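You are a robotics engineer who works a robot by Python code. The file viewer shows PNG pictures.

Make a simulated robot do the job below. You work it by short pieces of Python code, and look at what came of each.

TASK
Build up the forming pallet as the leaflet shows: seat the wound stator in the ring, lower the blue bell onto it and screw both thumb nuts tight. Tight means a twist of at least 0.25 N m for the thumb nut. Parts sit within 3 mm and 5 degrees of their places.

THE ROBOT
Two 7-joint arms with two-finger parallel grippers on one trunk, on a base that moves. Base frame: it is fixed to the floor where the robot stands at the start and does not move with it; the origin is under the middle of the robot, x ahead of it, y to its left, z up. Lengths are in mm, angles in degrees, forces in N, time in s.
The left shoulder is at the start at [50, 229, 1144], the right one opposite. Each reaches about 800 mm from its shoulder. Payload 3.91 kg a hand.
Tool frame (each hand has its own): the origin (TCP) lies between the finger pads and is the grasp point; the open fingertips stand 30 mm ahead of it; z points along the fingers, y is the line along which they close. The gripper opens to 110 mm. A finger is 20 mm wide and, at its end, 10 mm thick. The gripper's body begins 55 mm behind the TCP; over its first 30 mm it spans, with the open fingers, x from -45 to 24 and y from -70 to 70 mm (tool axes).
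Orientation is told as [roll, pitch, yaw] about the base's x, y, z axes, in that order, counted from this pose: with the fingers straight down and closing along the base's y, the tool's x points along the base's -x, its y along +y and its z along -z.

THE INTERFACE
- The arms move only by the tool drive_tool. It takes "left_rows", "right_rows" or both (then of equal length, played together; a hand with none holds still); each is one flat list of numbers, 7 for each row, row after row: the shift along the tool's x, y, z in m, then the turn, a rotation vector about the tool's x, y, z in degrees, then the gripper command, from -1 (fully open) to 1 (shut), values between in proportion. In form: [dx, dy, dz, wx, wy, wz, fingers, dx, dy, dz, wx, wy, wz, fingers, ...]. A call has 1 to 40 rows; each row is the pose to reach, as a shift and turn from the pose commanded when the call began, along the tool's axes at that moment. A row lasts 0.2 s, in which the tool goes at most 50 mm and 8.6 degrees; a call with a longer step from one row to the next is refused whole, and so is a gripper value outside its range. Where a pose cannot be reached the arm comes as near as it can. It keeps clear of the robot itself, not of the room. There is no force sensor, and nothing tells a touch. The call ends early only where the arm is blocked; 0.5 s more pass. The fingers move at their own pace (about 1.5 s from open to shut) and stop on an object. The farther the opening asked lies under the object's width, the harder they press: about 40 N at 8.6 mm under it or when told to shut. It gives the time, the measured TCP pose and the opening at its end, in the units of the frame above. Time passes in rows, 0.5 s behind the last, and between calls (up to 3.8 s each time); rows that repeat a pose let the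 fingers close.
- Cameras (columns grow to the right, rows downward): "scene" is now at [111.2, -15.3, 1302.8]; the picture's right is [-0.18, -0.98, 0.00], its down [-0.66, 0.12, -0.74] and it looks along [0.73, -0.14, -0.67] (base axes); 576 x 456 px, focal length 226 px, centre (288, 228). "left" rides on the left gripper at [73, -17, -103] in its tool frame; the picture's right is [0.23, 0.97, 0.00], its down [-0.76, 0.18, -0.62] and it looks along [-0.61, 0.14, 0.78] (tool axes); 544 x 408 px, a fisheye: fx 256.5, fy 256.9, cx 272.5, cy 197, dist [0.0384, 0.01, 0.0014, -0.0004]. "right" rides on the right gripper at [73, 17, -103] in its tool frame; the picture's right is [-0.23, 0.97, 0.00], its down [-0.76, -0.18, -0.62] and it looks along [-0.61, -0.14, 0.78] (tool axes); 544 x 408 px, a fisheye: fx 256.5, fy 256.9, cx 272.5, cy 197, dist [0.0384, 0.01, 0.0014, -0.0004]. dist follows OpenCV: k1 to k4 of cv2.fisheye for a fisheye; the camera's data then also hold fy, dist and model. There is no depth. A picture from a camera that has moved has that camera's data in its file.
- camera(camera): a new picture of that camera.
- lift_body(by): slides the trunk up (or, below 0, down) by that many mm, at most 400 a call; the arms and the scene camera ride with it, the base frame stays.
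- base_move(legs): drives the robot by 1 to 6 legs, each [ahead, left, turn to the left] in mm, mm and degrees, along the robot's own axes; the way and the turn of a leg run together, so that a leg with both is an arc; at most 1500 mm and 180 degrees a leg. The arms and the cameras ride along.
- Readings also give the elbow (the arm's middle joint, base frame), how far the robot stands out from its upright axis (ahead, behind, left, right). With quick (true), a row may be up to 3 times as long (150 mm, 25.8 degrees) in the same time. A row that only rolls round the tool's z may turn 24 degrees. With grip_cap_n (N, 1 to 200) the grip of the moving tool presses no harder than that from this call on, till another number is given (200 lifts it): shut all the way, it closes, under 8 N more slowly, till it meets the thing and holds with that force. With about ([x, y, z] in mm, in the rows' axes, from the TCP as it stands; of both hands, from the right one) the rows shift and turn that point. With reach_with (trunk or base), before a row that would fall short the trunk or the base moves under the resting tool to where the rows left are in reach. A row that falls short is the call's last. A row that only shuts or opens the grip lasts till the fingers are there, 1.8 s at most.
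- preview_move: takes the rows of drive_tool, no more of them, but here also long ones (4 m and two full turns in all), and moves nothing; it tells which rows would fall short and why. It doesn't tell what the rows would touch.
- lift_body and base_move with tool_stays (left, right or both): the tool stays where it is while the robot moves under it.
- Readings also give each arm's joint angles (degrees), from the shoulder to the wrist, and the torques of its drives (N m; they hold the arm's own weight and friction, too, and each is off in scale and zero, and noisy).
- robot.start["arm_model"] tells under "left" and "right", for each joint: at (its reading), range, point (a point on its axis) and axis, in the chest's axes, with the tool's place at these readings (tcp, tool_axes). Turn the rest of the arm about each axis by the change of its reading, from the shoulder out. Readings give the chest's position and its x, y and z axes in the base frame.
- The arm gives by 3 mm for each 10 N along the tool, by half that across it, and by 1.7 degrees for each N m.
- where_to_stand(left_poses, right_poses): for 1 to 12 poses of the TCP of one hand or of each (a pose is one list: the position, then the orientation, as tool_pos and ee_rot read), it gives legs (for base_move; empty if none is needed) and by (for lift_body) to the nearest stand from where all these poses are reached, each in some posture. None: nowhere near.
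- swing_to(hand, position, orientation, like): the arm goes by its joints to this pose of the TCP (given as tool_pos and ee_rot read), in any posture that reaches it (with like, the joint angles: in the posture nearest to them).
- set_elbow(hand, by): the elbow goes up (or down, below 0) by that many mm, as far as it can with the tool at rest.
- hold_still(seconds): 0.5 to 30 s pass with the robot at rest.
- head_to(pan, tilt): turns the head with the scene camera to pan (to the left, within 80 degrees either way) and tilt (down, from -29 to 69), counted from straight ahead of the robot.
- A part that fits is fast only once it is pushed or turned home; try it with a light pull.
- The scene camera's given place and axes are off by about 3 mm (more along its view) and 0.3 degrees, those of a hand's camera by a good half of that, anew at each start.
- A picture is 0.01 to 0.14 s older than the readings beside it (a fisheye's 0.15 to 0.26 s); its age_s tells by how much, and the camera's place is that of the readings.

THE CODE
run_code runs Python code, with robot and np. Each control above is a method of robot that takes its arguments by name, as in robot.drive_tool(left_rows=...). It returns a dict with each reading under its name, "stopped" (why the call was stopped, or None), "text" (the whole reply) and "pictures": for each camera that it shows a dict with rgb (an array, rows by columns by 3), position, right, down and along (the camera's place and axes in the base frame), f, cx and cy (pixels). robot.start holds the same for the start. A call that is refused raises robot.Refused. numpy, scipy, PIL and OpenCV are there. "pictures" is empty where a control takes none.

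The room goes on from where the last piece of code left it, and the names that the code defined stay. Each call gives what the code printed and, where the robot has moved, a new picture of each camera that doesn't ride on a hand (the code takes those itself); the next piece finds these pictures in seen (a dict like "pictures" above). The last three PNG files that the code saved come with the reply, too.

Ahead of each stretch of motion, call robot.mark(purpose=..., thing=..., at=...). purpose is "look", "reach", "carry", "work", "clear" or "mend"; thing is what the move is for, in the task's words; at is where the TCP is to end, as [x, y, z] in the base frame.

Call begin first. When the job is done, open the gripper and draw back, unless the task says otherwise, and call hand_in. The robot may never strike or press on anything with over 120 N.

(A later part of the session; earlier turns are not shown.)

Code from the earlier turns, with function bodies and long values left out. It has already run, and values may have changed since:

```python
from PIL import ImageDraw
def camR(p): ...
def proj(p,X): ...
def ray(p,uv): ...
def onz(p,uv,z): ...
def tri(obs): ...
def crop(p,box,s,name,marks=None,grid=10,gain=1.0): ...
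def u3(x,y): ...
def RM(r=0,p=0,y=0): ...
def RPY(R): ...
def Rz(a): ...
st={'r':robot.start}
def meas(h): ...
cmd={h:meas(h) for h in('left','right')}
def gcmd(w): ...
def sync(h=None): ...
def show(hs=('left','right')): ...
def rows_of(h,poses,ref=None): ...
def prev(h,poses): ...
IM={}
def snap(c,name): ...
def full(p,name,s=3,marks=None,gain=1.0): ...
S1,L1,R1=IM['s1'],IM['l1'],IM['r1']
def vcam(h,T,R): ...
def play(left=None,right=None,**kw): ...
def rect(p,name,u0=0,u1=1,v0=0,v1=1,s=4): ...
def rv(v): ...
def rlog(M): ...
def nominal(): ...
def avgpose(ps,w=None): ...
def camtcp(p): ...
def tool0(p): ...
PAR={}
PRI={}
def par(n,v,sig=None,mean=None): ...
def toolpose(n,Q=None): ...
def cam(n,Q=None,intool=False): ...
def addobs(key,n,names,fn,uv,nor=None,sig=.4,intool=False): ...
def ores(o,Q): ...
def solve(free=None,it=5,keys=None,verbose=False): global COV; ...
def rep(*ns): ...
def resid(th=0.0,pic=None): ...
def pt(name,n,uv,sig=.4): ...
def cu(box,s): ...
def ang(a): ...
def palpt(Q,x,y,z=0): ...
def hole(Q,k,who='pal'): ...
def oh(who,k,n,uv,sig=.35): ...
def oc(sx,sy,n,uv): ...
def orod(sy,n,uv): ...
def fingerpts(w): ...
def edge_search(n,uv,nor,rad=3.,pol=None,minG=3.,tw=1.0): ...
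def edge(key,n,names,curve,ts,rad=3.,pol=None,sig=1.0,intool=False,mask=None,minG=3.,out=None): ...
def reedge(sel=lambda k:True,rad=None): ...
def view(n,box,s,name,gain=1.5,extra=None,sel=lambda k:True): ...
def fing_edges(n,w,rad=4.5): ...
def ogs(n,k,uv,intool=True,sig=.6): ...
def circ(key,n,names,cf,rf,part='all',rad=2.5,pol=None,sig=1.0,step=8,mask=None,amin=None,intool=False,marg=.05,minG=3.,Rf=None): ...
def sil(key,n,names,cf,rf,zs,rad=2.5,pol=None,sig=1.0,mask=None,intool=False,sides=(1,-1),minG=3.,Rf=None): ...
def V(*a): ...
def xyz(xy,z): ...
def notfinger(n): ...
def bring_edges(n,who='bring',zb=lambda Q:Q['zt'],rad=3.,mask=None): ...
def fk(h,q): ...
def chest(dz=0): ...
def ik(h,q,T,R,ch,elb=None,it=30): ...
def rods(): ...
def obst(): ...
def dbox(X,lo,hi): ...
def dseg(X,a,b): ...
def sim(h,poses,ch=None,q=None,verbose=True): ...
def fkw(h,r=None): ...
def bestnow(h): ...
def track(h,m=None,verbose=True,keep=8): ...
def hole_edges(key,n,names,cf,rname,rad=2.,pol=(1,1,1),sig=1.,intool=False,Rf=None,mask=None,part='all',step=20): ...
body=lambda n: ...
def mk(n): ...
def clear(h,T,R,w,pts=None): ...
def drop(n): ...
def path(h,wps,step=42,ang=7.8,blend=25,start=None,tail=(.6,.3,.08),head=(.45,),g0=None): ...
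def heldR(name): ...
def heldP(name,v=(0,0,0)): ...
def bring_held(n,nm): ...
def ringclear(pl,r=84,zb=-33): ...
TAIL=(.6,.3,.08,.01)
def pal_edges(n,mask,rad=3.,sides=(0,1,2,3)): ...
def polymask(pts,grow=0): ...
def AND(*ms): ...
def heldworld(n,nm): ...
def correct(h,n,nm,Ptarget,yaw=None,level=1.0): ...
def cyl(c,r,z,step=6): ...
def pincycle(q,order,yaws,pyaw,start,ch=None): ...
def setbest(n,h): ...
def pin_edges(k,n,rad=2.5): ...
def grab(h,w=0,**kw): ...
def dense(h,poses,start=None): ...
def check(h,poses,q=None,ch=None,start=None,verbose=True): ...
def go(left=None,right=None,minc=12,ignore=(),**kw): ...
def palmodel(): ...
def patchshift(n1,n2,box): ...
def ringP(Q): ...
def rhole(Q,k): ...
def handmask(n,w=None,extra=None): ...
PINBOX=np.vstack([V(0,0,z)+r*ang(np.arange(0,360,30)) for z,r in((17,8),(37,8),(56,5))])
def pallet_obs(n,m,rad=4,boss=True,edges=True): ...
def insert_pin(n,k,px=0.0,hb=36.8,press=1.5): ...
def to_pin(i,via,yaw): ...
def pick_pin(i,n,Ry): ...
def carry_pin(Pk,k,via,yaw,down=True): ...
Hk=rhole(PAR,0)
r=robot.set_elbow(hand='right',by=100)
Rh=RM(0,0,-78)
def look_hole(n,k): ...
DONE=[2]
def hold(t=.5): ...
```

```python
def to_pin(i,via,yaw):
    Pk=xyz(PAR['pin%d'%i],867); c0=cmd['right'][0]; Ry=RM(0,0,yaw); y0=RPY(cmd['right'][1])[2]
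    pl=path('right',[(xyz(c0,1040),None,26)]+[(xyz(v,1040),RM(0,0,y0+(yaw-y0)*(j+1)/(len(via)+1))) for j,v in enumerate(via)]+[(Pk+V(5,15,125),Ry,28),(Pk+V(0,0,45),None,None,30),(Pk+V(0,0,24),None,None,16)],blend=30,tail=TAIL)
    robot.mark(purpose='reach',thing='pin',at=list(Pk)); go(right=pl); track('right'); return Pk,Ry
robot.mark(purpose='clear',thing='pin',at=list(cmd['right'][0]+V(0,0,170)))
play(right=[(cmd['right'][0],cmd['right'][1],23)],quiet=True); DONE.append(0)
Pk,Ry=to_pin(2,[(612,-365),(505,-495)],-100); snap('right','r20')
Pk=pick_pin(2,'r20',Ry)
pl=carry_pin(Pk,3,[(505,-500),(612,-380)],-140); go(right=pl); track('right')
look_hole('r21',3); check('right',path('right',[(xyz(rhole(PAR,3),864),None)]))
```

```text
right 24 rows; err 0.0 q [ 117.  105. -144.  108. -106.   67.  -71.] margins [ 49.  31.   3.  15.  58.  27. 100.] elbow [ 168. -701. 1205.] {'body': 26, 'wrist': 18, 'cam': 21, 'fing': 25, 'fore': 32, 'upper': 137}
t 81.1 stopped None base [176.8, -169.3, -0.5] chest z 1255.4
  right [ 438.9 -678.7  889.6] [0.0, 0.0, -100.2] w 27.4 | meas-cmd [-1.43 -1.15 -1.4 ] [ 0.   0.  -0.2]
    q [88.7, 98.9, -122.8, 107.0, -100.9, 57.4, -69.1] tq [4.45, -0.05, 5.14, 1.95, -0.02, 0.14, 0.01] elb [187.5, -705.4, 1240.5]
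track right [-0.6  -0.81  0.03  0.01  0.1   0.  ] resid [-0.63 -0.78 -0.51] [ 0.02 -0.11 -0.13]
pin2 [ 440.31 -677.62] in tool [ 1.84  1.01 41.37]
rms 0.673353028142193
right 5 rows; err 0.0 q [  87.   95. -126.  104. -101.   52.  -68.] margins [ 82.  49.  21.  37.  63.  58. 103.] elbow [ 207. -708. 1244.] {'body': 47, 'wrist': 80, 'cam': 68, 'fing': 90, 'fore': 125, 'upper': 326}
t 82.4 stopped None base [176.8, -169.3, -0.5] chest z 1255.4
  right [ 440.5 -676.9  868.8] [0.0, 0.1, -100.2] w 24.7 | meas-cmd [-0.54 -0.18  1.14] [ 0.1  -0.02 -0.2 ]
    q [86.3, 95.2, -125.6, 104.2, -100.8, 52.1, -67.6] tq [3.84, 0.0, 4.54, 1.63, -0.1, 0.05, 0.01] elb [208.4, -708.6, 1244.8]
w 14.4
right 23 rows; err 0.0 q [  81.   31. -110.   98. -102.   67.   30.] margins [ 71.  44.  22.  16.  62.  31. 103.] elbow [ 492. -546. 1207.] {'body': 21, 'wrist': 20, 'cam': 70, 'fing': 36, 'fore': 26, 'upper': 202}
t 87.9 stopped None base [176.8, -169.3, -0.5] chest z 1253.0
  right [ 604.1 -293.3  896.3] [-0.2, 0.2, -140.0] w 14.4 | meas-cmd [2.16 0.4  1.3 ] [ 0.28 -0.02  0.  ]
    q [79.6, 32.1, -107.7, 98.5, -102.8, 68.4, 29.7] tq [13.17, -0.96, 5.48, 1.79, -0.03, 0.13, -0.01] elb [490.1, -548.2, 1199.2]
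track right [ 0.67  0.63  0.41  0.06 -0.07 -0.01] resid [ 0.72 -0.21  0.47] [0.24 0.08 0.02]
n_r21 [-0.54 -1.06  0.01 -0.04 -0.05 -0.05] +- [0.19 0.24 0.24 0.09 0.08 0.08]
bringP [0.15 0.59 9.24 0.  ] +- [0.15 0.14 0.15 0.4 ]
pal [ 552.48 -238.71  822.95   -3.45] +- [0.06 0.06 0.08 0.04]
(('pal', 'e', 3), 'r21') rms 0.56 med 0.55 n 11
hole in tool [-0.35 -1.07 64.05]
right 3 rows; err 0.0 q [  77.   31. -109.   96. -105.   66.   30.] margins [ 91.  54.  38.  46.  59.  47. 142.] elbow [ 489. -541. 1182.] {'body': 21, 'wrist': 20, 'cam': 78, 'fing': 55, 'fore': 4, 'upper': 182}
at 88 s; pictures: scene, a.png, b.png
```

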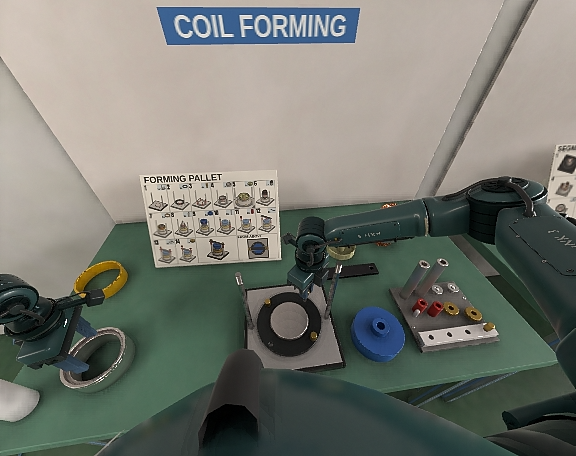

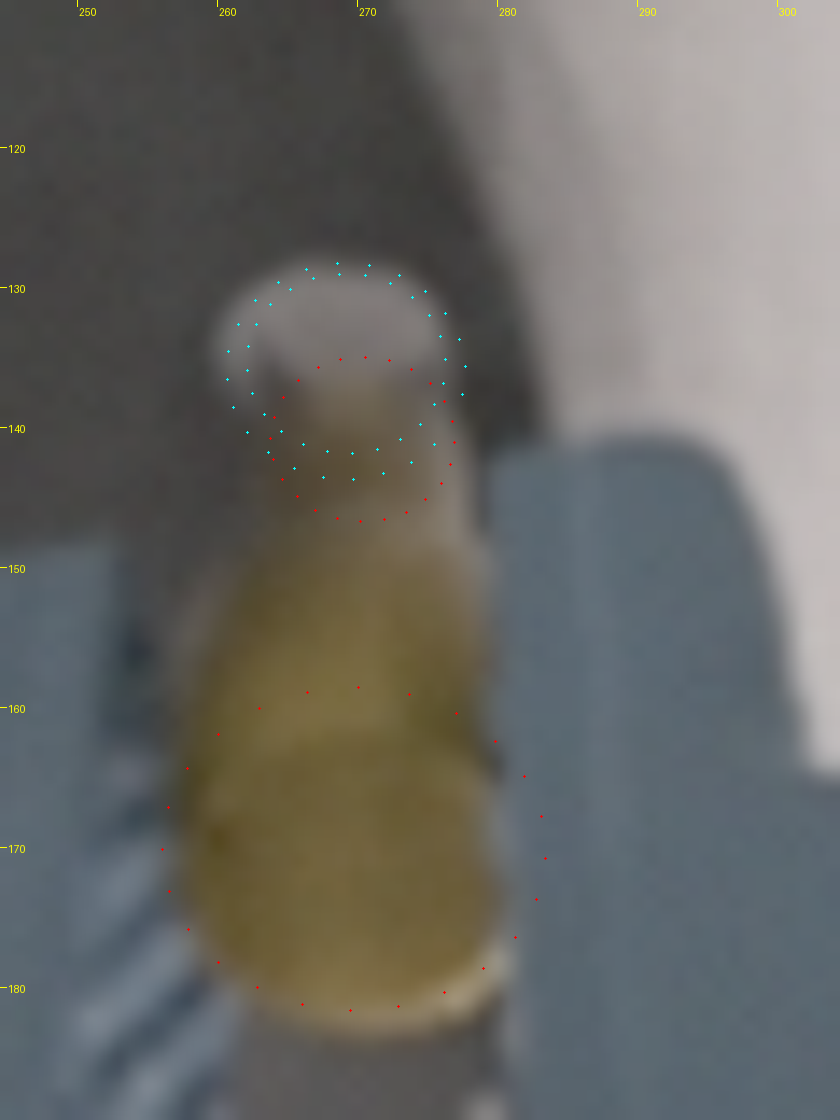

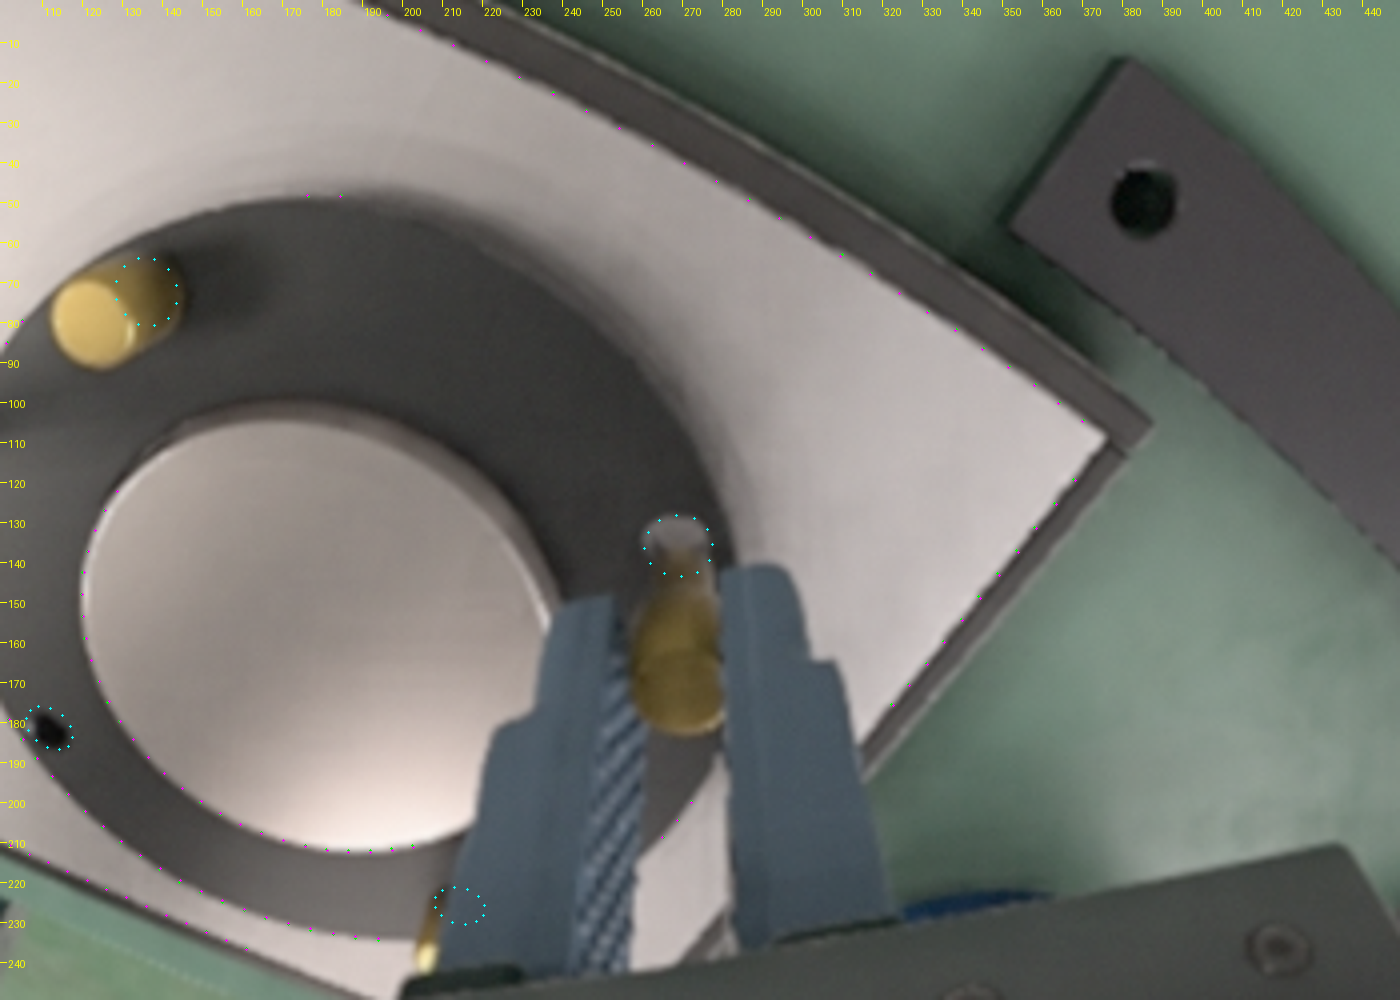

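```python
for de in(50,70,90):
    q,err,pts=ik('right',st['r']['right_joint angles'],*cmd['right'],chest(),elb=st['r']['right_elbow'][2]+de,it=100); check('right',path('right',[(xyz(rhole(PAR,3),865),None)]),q=q)
robot.mark(purpose='carry',thing='pin',at=list(xyz(rhole(PAR,3),868)))
st['r']=robot.set_elbow(hand='right',by=80); show(('right',))
look_hole('r22',3); check('right',path('right',[(xyz(rhole(PAR,3),865),None)]))
```

```text
right 3 rows; err 0.0 q [  88.   26. -125.   96.  -96.   55.   32.] margins [ 79.  49.  22.  46.  68.  59. 140.] elbow [ 508. -519. 1231.] {'body': 21, 'wrist': 20, 'cam': 78, 'fing': 55, 'fore': 13, 'upper': 195}
right 3 rows; err 0.0 q [  92.   23. -131.   96.  -93.   50.   33.] margins [ 75.  46.  16.  46.  71.  63. 139.] elbow [ 514. -506. 1250.] {'body': 21, 'wrist': 20, 'cam': 78, 'fing': 55, 'fore': 16, 'upper': 199}
right 3 rows; err 0.0 q [  96.   19. -137.   96.  -88.   44.   33.] margins [ 71.  42.  10.  46.  76.  69. 139.] elbow [ 520. -489. 1269.] {'body': 21, 'wrist': 20, 'cam': 78, 'fing': 55, 'fore': 19, 'upper': 203}
t 89.2 stopped None base [176.8, -169.3, -0.5] chest z 1256.8
  right [ 604.2 -292.8  896.1] [-0.2, 0.1, -140.1] w 14.4 | meas-cmd [1.59 0.27 0.69] [ 0.15  0.12 -0.09]
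    q [97.6, 22.0, -133.7, 98.1, -87.5, 48.5, 31.9] tq [13.17, -0.06, 4.6, 0.66, -0.14, 0.19, -0.01] elb [516.4, -502.6, 1285.0]
n_r22 [-0.43 -0.89  0.23 -0.01 -0.05 -0.04] +- [0.18 0.24 0.25 0.09 0.08 0.08]
bringP [0.07 0.6  9.35 0.  ] +- [0.14 0.13 0.14 0.4 ]
pal [ 552.49 -238.7   822.92   -3.44] +- [0.05 0.06 0.07 0.04]
(('bringP', 'ob'), 'r22') [-0.78  0.13]
(('pal', 'e', 3), 'r22') rms 0.70 med 0.66 n 11
hole in tool [-0.91 -0.7  64.  ]
right 3 rows; err 0.0 q [  94.   20. -135.   95.  -90.   46.   33.] margins [ 73.  43.  12.  47.  74.  67. 139.] elbow [ 518. -494. 1262.] {'body': 21, 'wrist': 20, 'cam': 77, 'fing': 55, 'fore': 18, 'upper': 202}
at 89 s; pictures: scene, a.png, b.png
```

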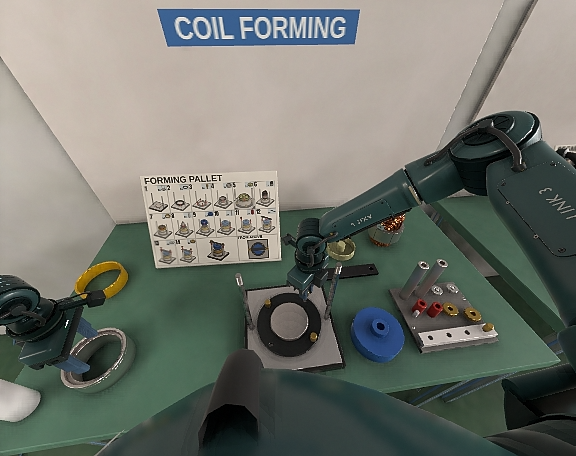

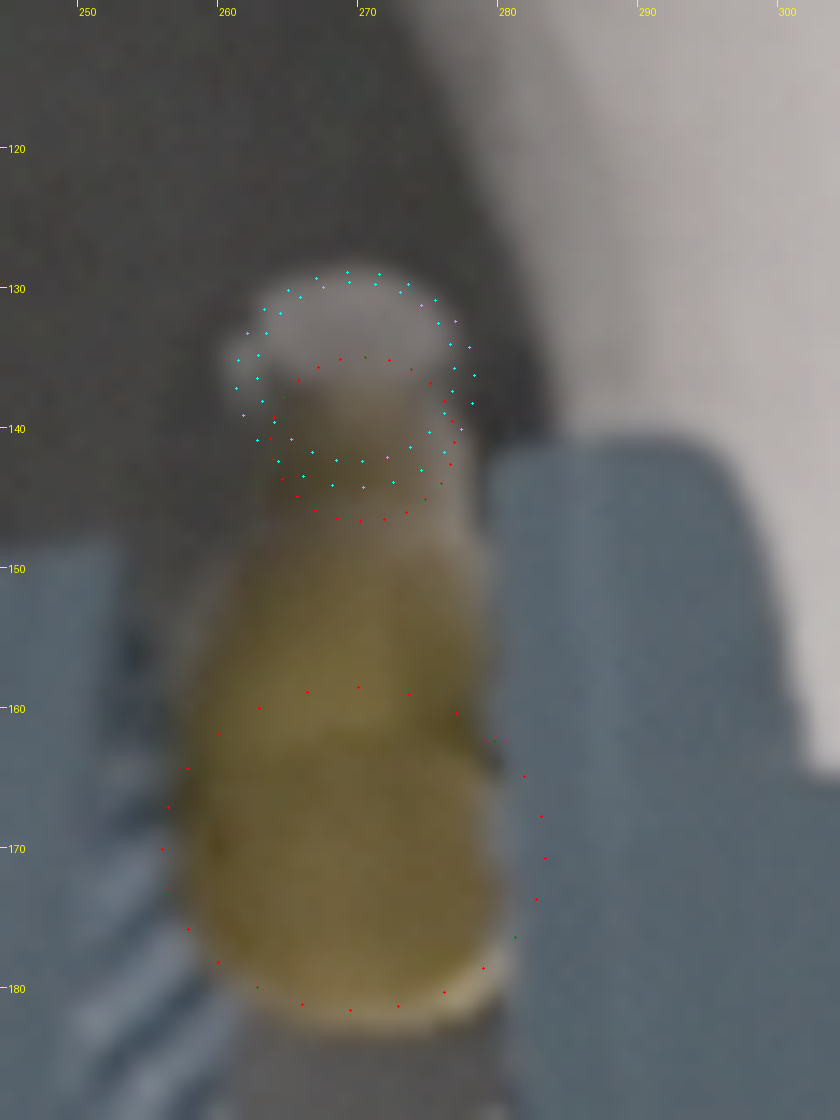

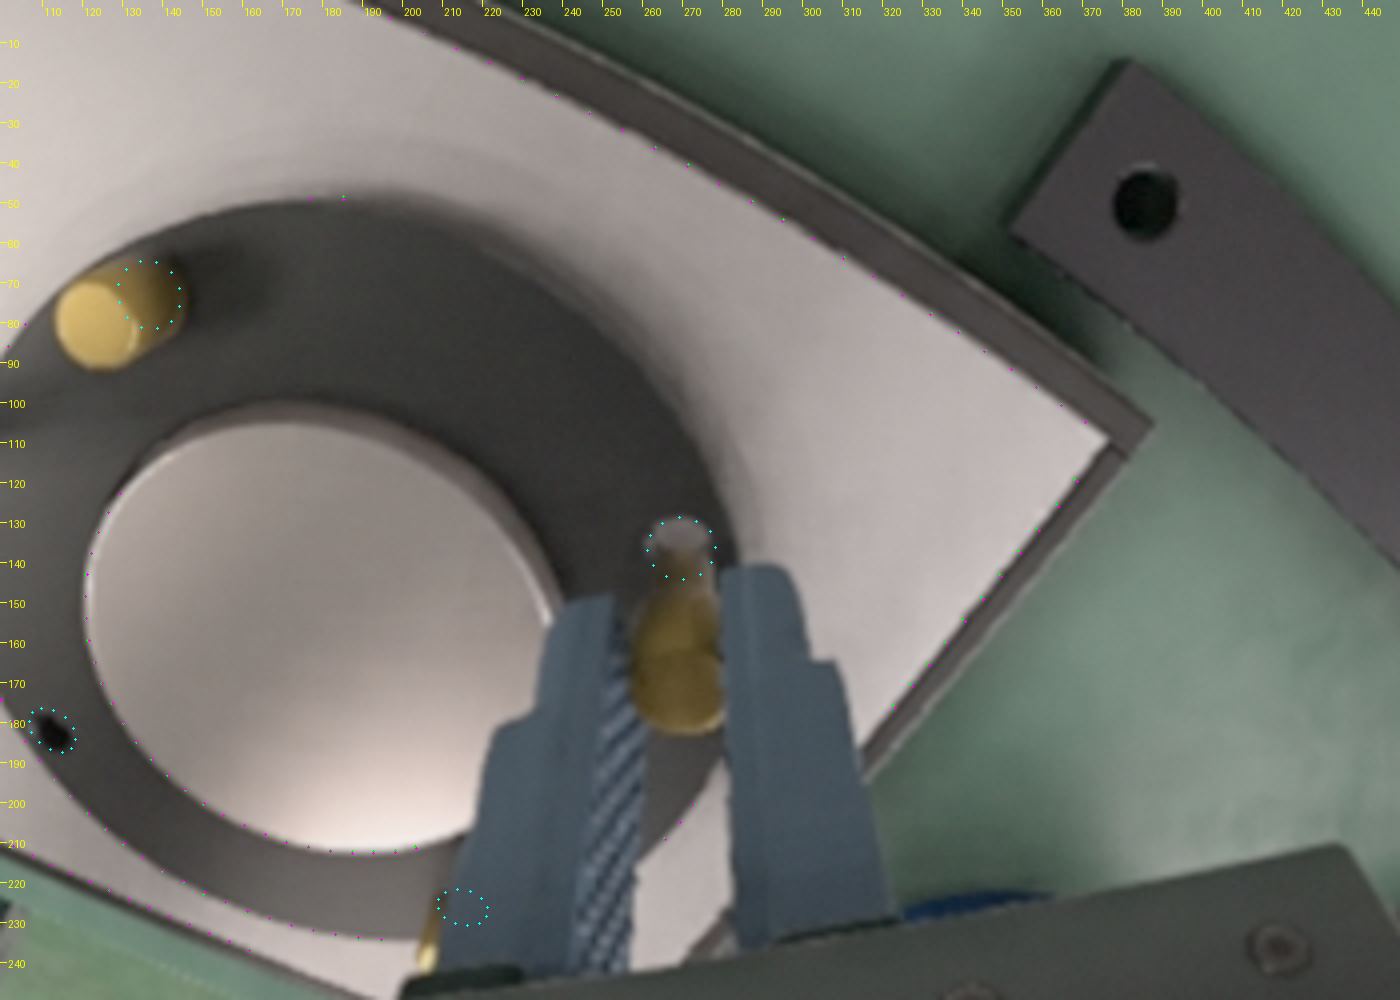

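```python
insert_pin('r22',3,px=-1.05,hb=36.5,press=2.4); snap('right','r23')
view('r23',(200,80,400,230),7,'a.png')
```

```text
hole in tool [-0.91 -0.7  64.  ]
right 7 rows; err 0.0 q [  94.   20. -135.   95.  -90.   46.   33.] margins [ 73.  43.  12.  46.  74.  67. 139.] elbow [ 518. -494. 1263.] {'body': 22, 'wrist': 21, 'cam': 79, 'fing': 56, 'fore': 19, 'upper': 201}
t 91.0 stopped None base [176.8, -169.3, -0.5] chest z 1252.0
  right [ 603.2 -292.2  867.5] [-0.1, 0.3, -140.0] w 14.4 | meas-cmd [0.93 0.25 1.99] [ 0.21 -0.1   0.01]
    q [88.4, 25.6, -125.2, 95.7, -95.9, 54.2, 32.1] tq [10.95, 0.12, 3.13, 1.34, 0.08, 0.26, -0.02] elb [509.1, -519.0, 1232.0]
at 91 s; pictures: scene, a.png
```

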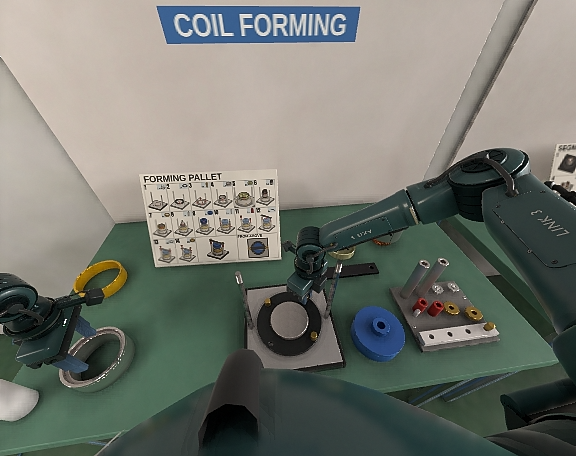

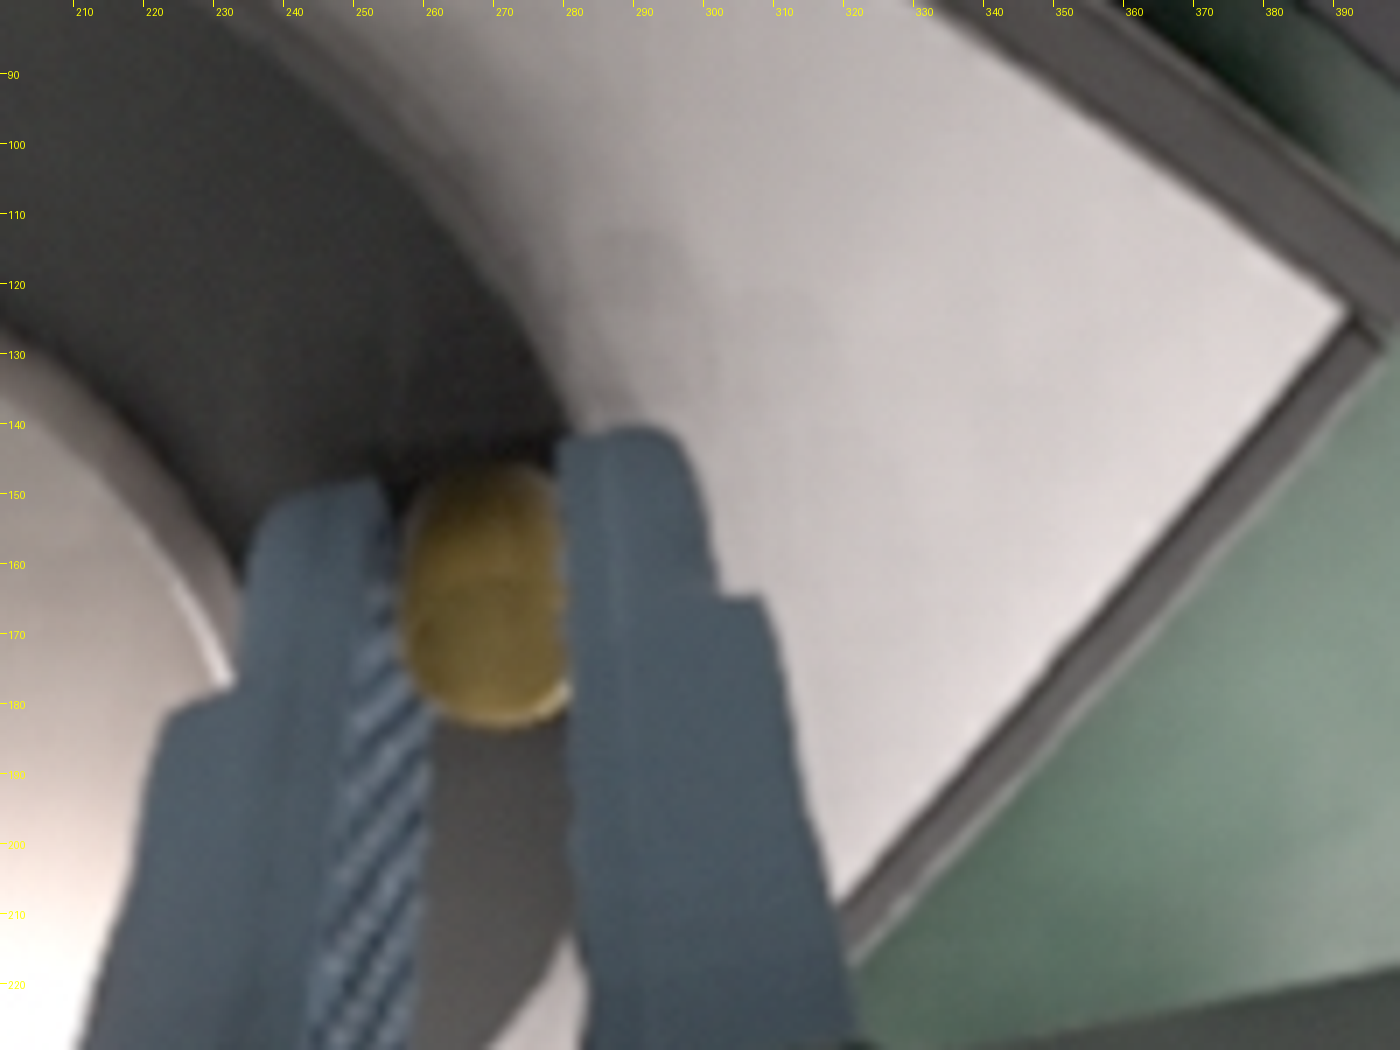

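```python
robot.mark(purpose='clear',thing='pin',at=list(cmd['right'][0]+V(0,0,170)))
play(right=[(cmd['right'][0],cmd['right'][1],23)],quiet=True); DONE.append(3)
Pk,Ry=to_pin(3,[(615,-375),(500,-505)],-120); snap('right','r24')
Pk=pick_pin(3,'r24',Ry)
pl=carry_pin(Pk,1,[(465,-560),(475,-340)],-172); go(right=pl); track('right')
look_hole('r25',1); check('right',path('right',[(xyz(rhole(PAR,1),864),None)]))
```

```text
right 23 rows; err 0.0 q [ 117.  105. -141.   98. -101.   66.  -62.] margins [ 51.  37.   6.  16.  62.  27. 110.] elbow [ 166. -700. 1208.] {'body': 22, 'wrist': 21, 'cam': 61, 'fing': 30, 'fore': 19, 'upper': 200}
t 96.4 stopped None base [176.8, -169.3, -0.5] chest z 1257.1
  right [ 436.  -727.4  890.4] [0.1, 0.2, -119.8] w 27.2 | meas-cmd [-1.21 -0.47 -0.6 ] [ 0.12 -0.19  0.2 ]
    q [93.8, 100.1, -126.2, 98.1, -95.7, 57.8, -60.7] tq [3.99, -1.25, 4.87, 1.04, -0.02, 0.15, -0.04] elb [184.1, -704.3, 1242.2]
track right [-0.73 -0.55  0.19 -0.01  0.01  0.02] resid [-0.64  0.3   0.26] [ 0.16 -0.17  0.16]
pin3 [ 437.26 -727.2 ] in tool [ 0.42  1.49 42.26]
rms 0.6473992469970057
right 5 rows; err 0.0 q [  92.   96. -130.   95.  -94.   52.  -60.] margins [ 76.  48.  17.  46.  68.  58. 112.] elbow [ 203. -708. 1243.] {'body': 108, 'wrist': 106, 'cam': 50, 'fing': 128, 'fore': 146, 'upper': 328}
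t 97.9 stopped None base [176.8, -169.3, -0.5] chest z 1257.1
  right [ 437.7 -727.9  866.9] [0.0, 0.2, -119.8] w 24.8 | meas-cmd [-0.39 -0.15 -0.03] [ 0.17 -0.1   0.2 ]
    q [91.4, 96.2, -129.9, 95.0, -94.0, 51.6, -60.3] tq [4.04, -0.09, 5.06, 1.15, -0.13, 0.21, -0.02] elb [201.3, -707.9, 1241.8]
w 14.2
right 25 rows; err 0.0 q [  81.   14. -113.  107. -107.   69.   90.] margins [68. 37. 18.  5. 57. 29. 82.] elbow [ 521. -460. 1199.] {'body': 30, 'wrist': 19, 'cam': 19, 'fing': 46, 'fore': 39, 'upper': 132}
t 103.5 stopped None base [176.8, -169.3, -0.5] chest z 1256.6
  right [ 504.2 -183.   893.4] [0.1, 0.2, -172.0] w 14.2 | meas-cmd [ 0.83 -0.38 -1.6 ] [-0.07 -0.21 -0.  ]
    q [76.6, 15.8, -109.6, 107.1, -110.3, 72.4, 88.4] tq [11.57, -0.74, 5.41, 2.67, -0.08, -0.01, 0.01] elb [517.0, -467.4, 1179.1]
track right [ 0.85  0.5  -0.57 -0.02 -0.07 -0.  ] resid [-0.37 -0.01 -0.91] [-0.   -0.14 -0.02]
n_r25 [-1.09 -0.31  0.94 -0.08  0.05 -0.06] +- [0.22 0.19 0.21 0.08 0.09 0.08]
bringP [0.06 0.56 9.47 0.  ] +- [0.13 0.11 0.12 0.4 ]
pal [ 552.5  -238.69  822.87   -3.44] +- [0.05 0.05 0.07 0.04]
hole in tool [ 0.45  0.11 62.47]
right 3 rows; err 0.0 q [  74.   15. -112.  104. -113.   70.   88.] margins [94. 38. 35. 38. 51. 43. 84.] elbow [ 512. -462. 1164.] {'body': 29, 'wrist': 19, 'cam': 19, 'fing': 47, 'fore': 32, 'upper': 110}
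at 104 s; pictures: scene, a.png, b.png
```

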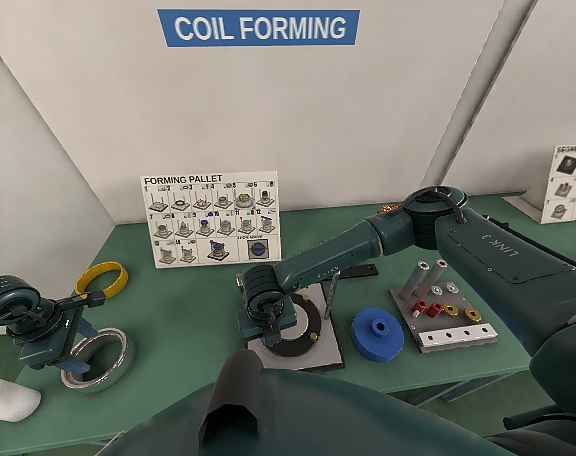

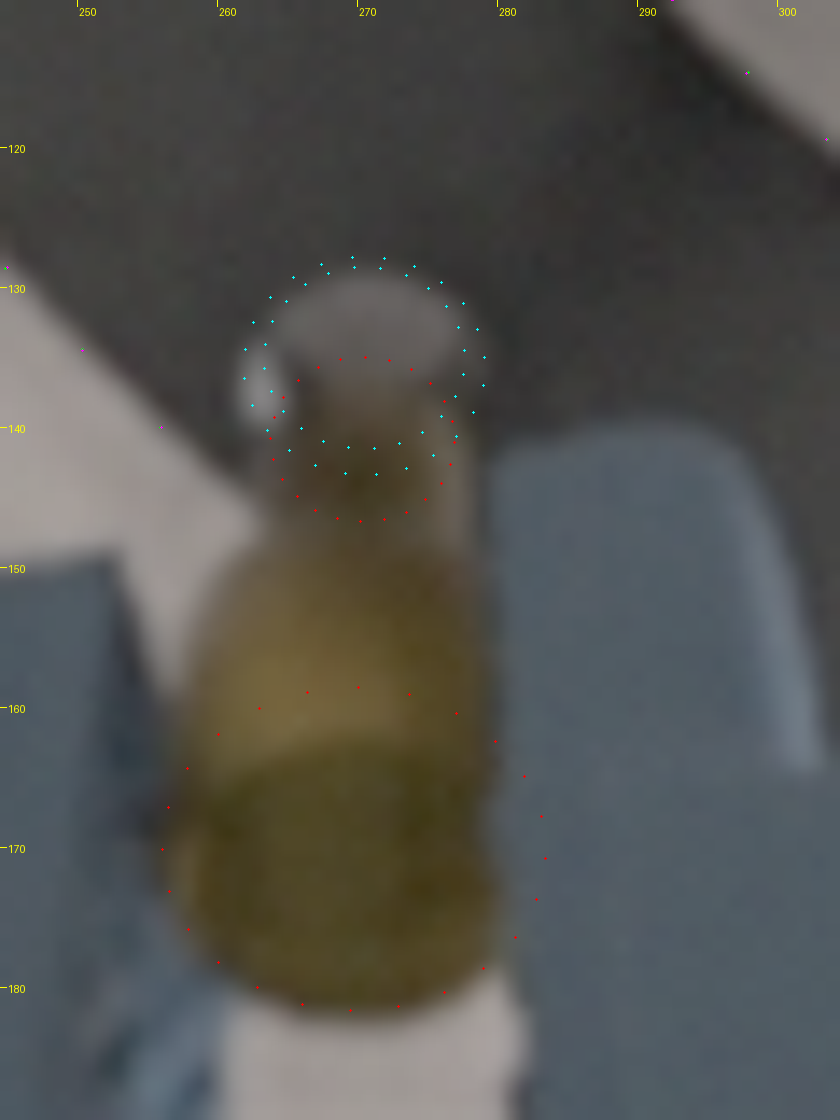

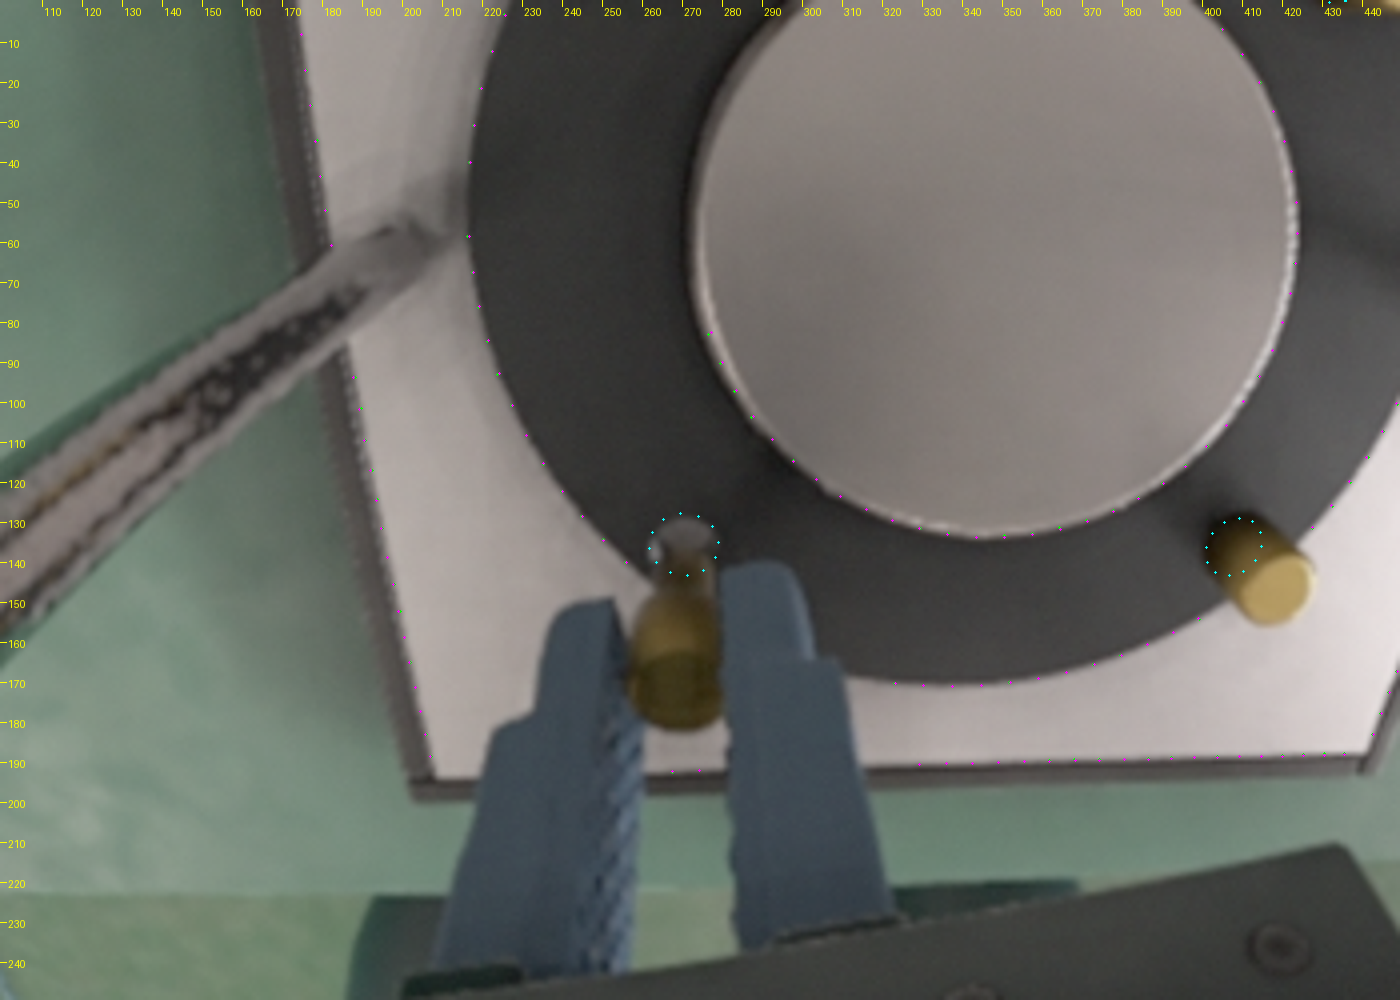

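```python
insert_pin('r25',1,px=0.1,hb=35.0,press=2.4); snap('right','r26'); DONE.append(1)
view('r26',(200,80,400,230),5,'a.png')
crop(IM['r7'],(450,30,544,250),7,'b.png',gain=1.3)
crop(S1,(320,165,430,245),12,'c.png',gain=1.2)
```

```text
hole in tool [ 0.45  0.11 62.47]
right 7 rows; err 0.0 q [  74.   15. -111.  104. -113.   70.   87.] margins [94. 38. 36. 37. 51. 43. 84.] elbow [ 512. -462. 1165.] {'body': 28, 'wrist': 18, 'cam': 19, 'fing': 47, 'fore': 31, 'upper': 110}
t 105.3 stopped None base [176.8, -169.3, -0.5] chest z 1256.8
  right [ 503.6 -182.8  866. ] [0.1, 0.2, -172.0] w 14.2 | meas-cmd [-0.98 -0.62  1.43] [-0.05 -0.14  0.  ]
    q [74.6, 14.7, -112.2, 104.2, -112.4, 69.6, 88.2] tq [11.32, -1.75, 4.41, 1.94, -0.31, -0.01, 0.01] elb [513.2, -462.4, 1167.0]
at 105 s; pictures: scene, a.png, b.png, c.png
```

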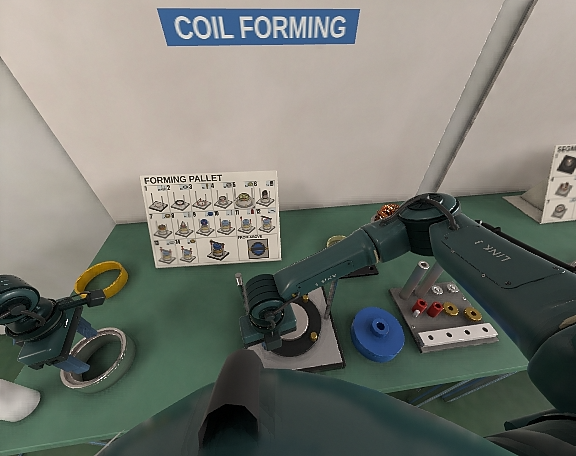

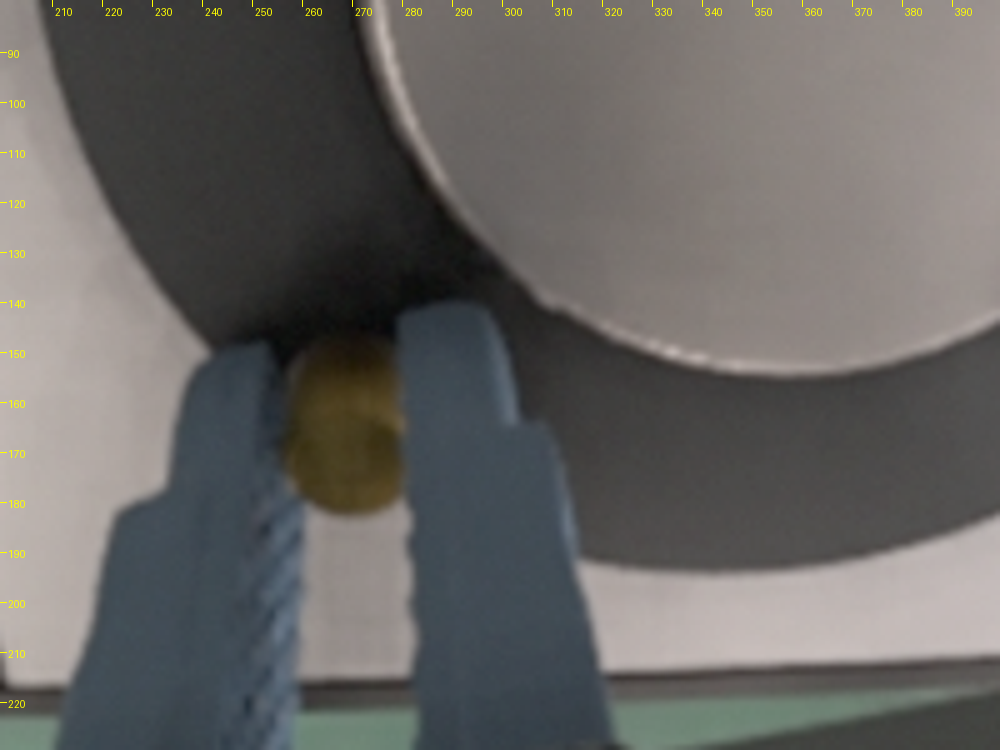

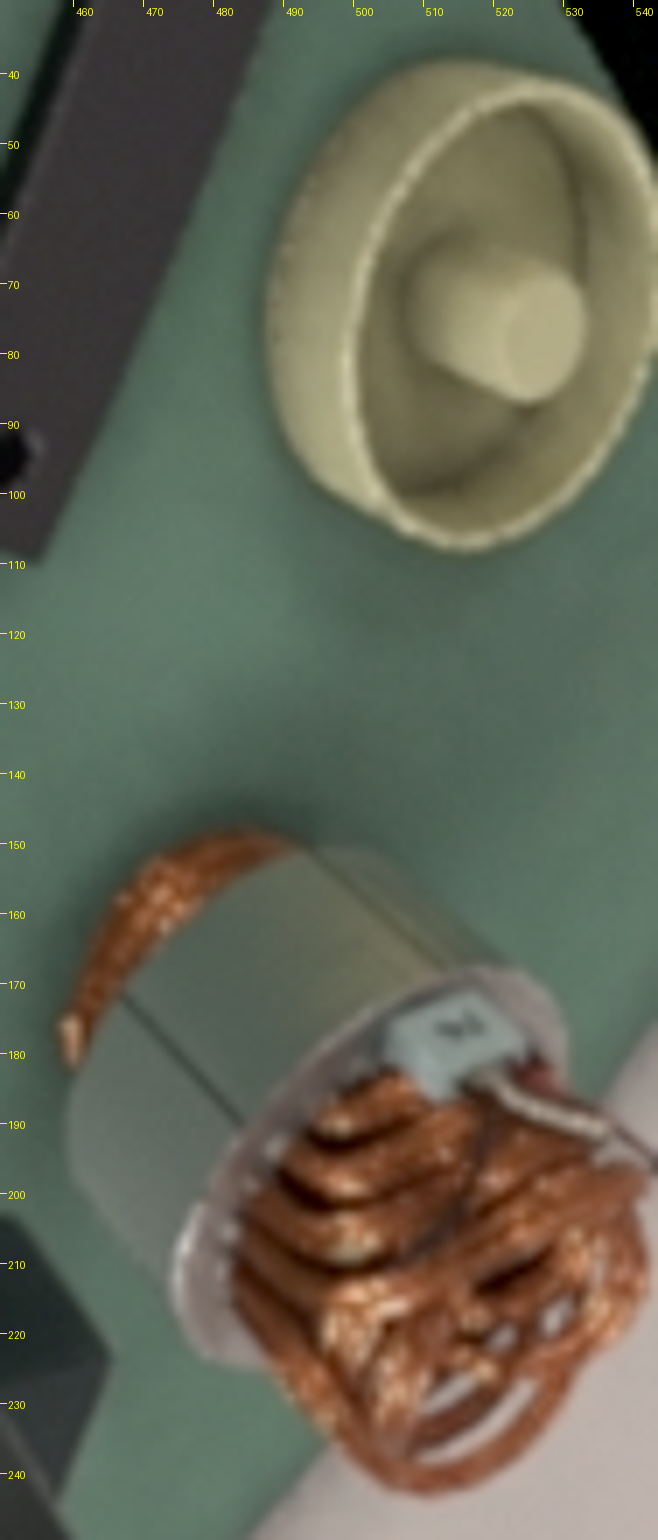

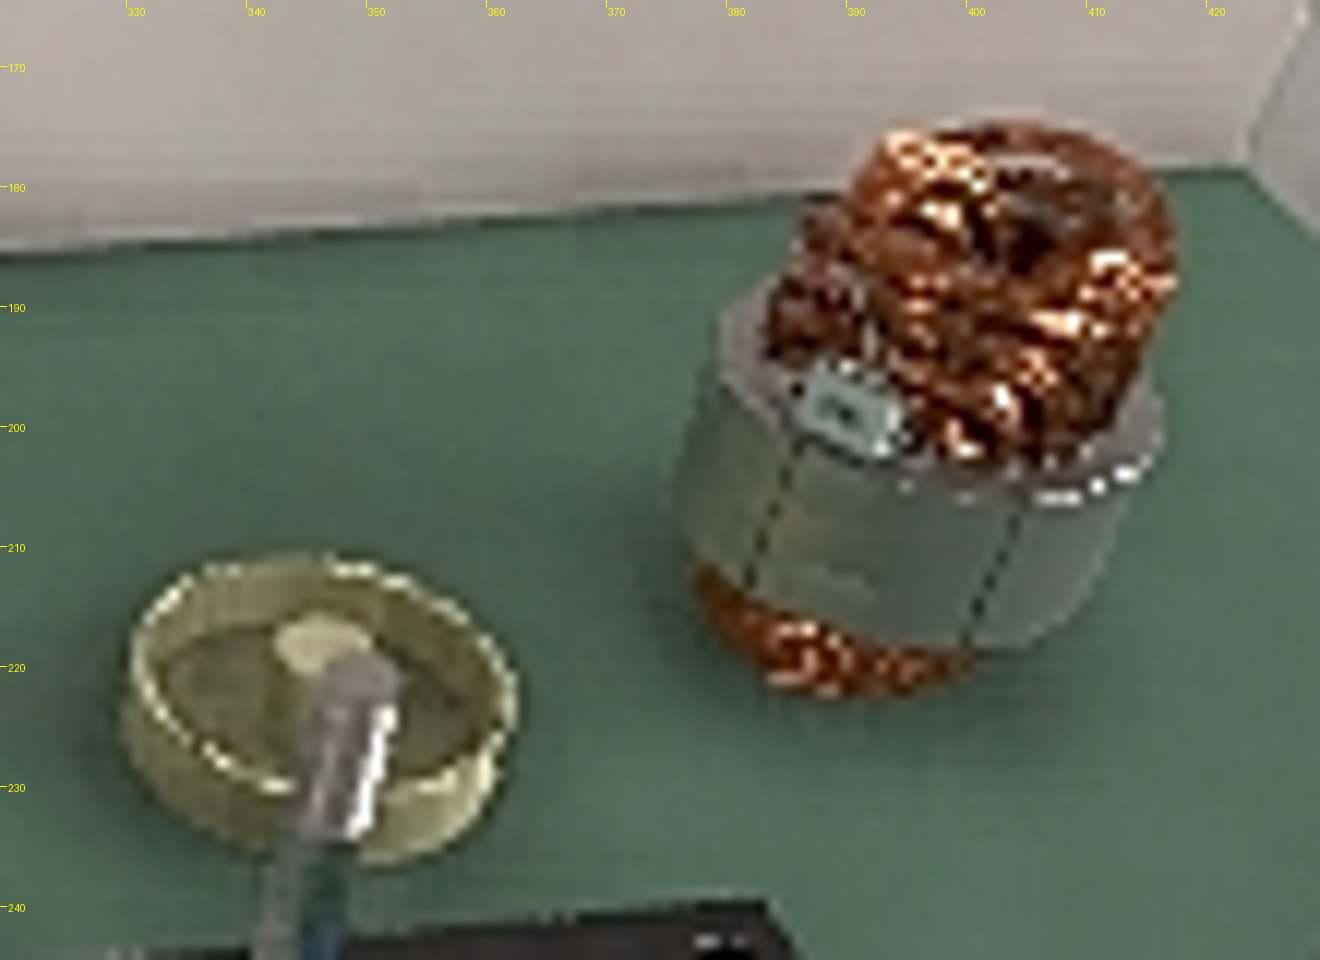

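```python
b=cu((450,30),7); c_=cu((320,165),12)
X,e=tri([(cam('r7'),b(545,335)),(cam('s1'),c_(324,645)),(cam('r2'),u3(1035,568)),(cam('l1'),cu((90,105),5)(168,210))]); print('post top',X,e)
par('cup',[X[0],X[1]]); par('cupd',[48,26,14,X[2]-800])
def cup_edges(n,nm='cup',z0=lambda Q:800.,rad=3.,m=None):
    N=[nm,'cupd']; kw=dict(pol=[-1,-.6,-.3],mask=m,minG=6)
    circ((nm,'ot'),n,N,lambda Q:xyz(Q[nm],z0(Q)+Q['cupd'][1]),lambda Q:Q['cupd'][0],'away',rad,**kw)
    circ((nm,'ob'),n,N,lambda Q:xyz(Q[nm],z0(Q)),lambda Q:Q['cupd'][0],'toward',rad,marg=.15,sig=2,**kw)
    circ((nm,'pt'),n,N,lambda Q:xyz(Q[nm],z0(Q)+Q['cupd'][3]),lambda Q:Q['cupd'][2],'away',rad*.7,step=15,pol=[-1,-1,-1],mask=m,minG=6)
for n in('r7','r2','s2','s0','l1'): cup_edges(n,m=mk(n) if n[0]!='s' else None)
solve(['cup','cupd']); reedge(lambda k:k[0][0]=='cup',2); solve(['cup','cupd']); rep('cup','cupd')
tag,e=tri([(cam('r7'),b(460,1025)),(cam('s1'),c_(843,410)),(cam('l0'),cu((0,165),12)(315,458)),(cam('l1'),u3(173,463))]); print('tag',tag,e)
crop(IM['r2'],(240,180,310,250),14,'a.png',gain=1.3)
crop(IM['l1'],(10,115,95,195),12,'b.png',gain=1.3)
crop(IM['s2'],(360,195,415,255),16,'c.png',gain=1.2)
```

```text
post top [ 785.57 -472.98  836.51] [array([-1.4,  0.1]), array([1. , 0.5]), array([1.2, 1. ]), array([0.5, 0.6])]
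cup [ 790.27 -473.25] +- [0.78 0.38]
cupd [48.74 26.84 13.19 33.42] +- [0.61 1.24 0.88 1.39]
tag [ 786.94 -598.63  895.68] [array([-0.2,  0. ]), array([-0.3,  0. ]), array([-0.4, -0.2]), array([0.2, 0.3])]
at 105 s; pictures: a.png, b.png, c.png
```

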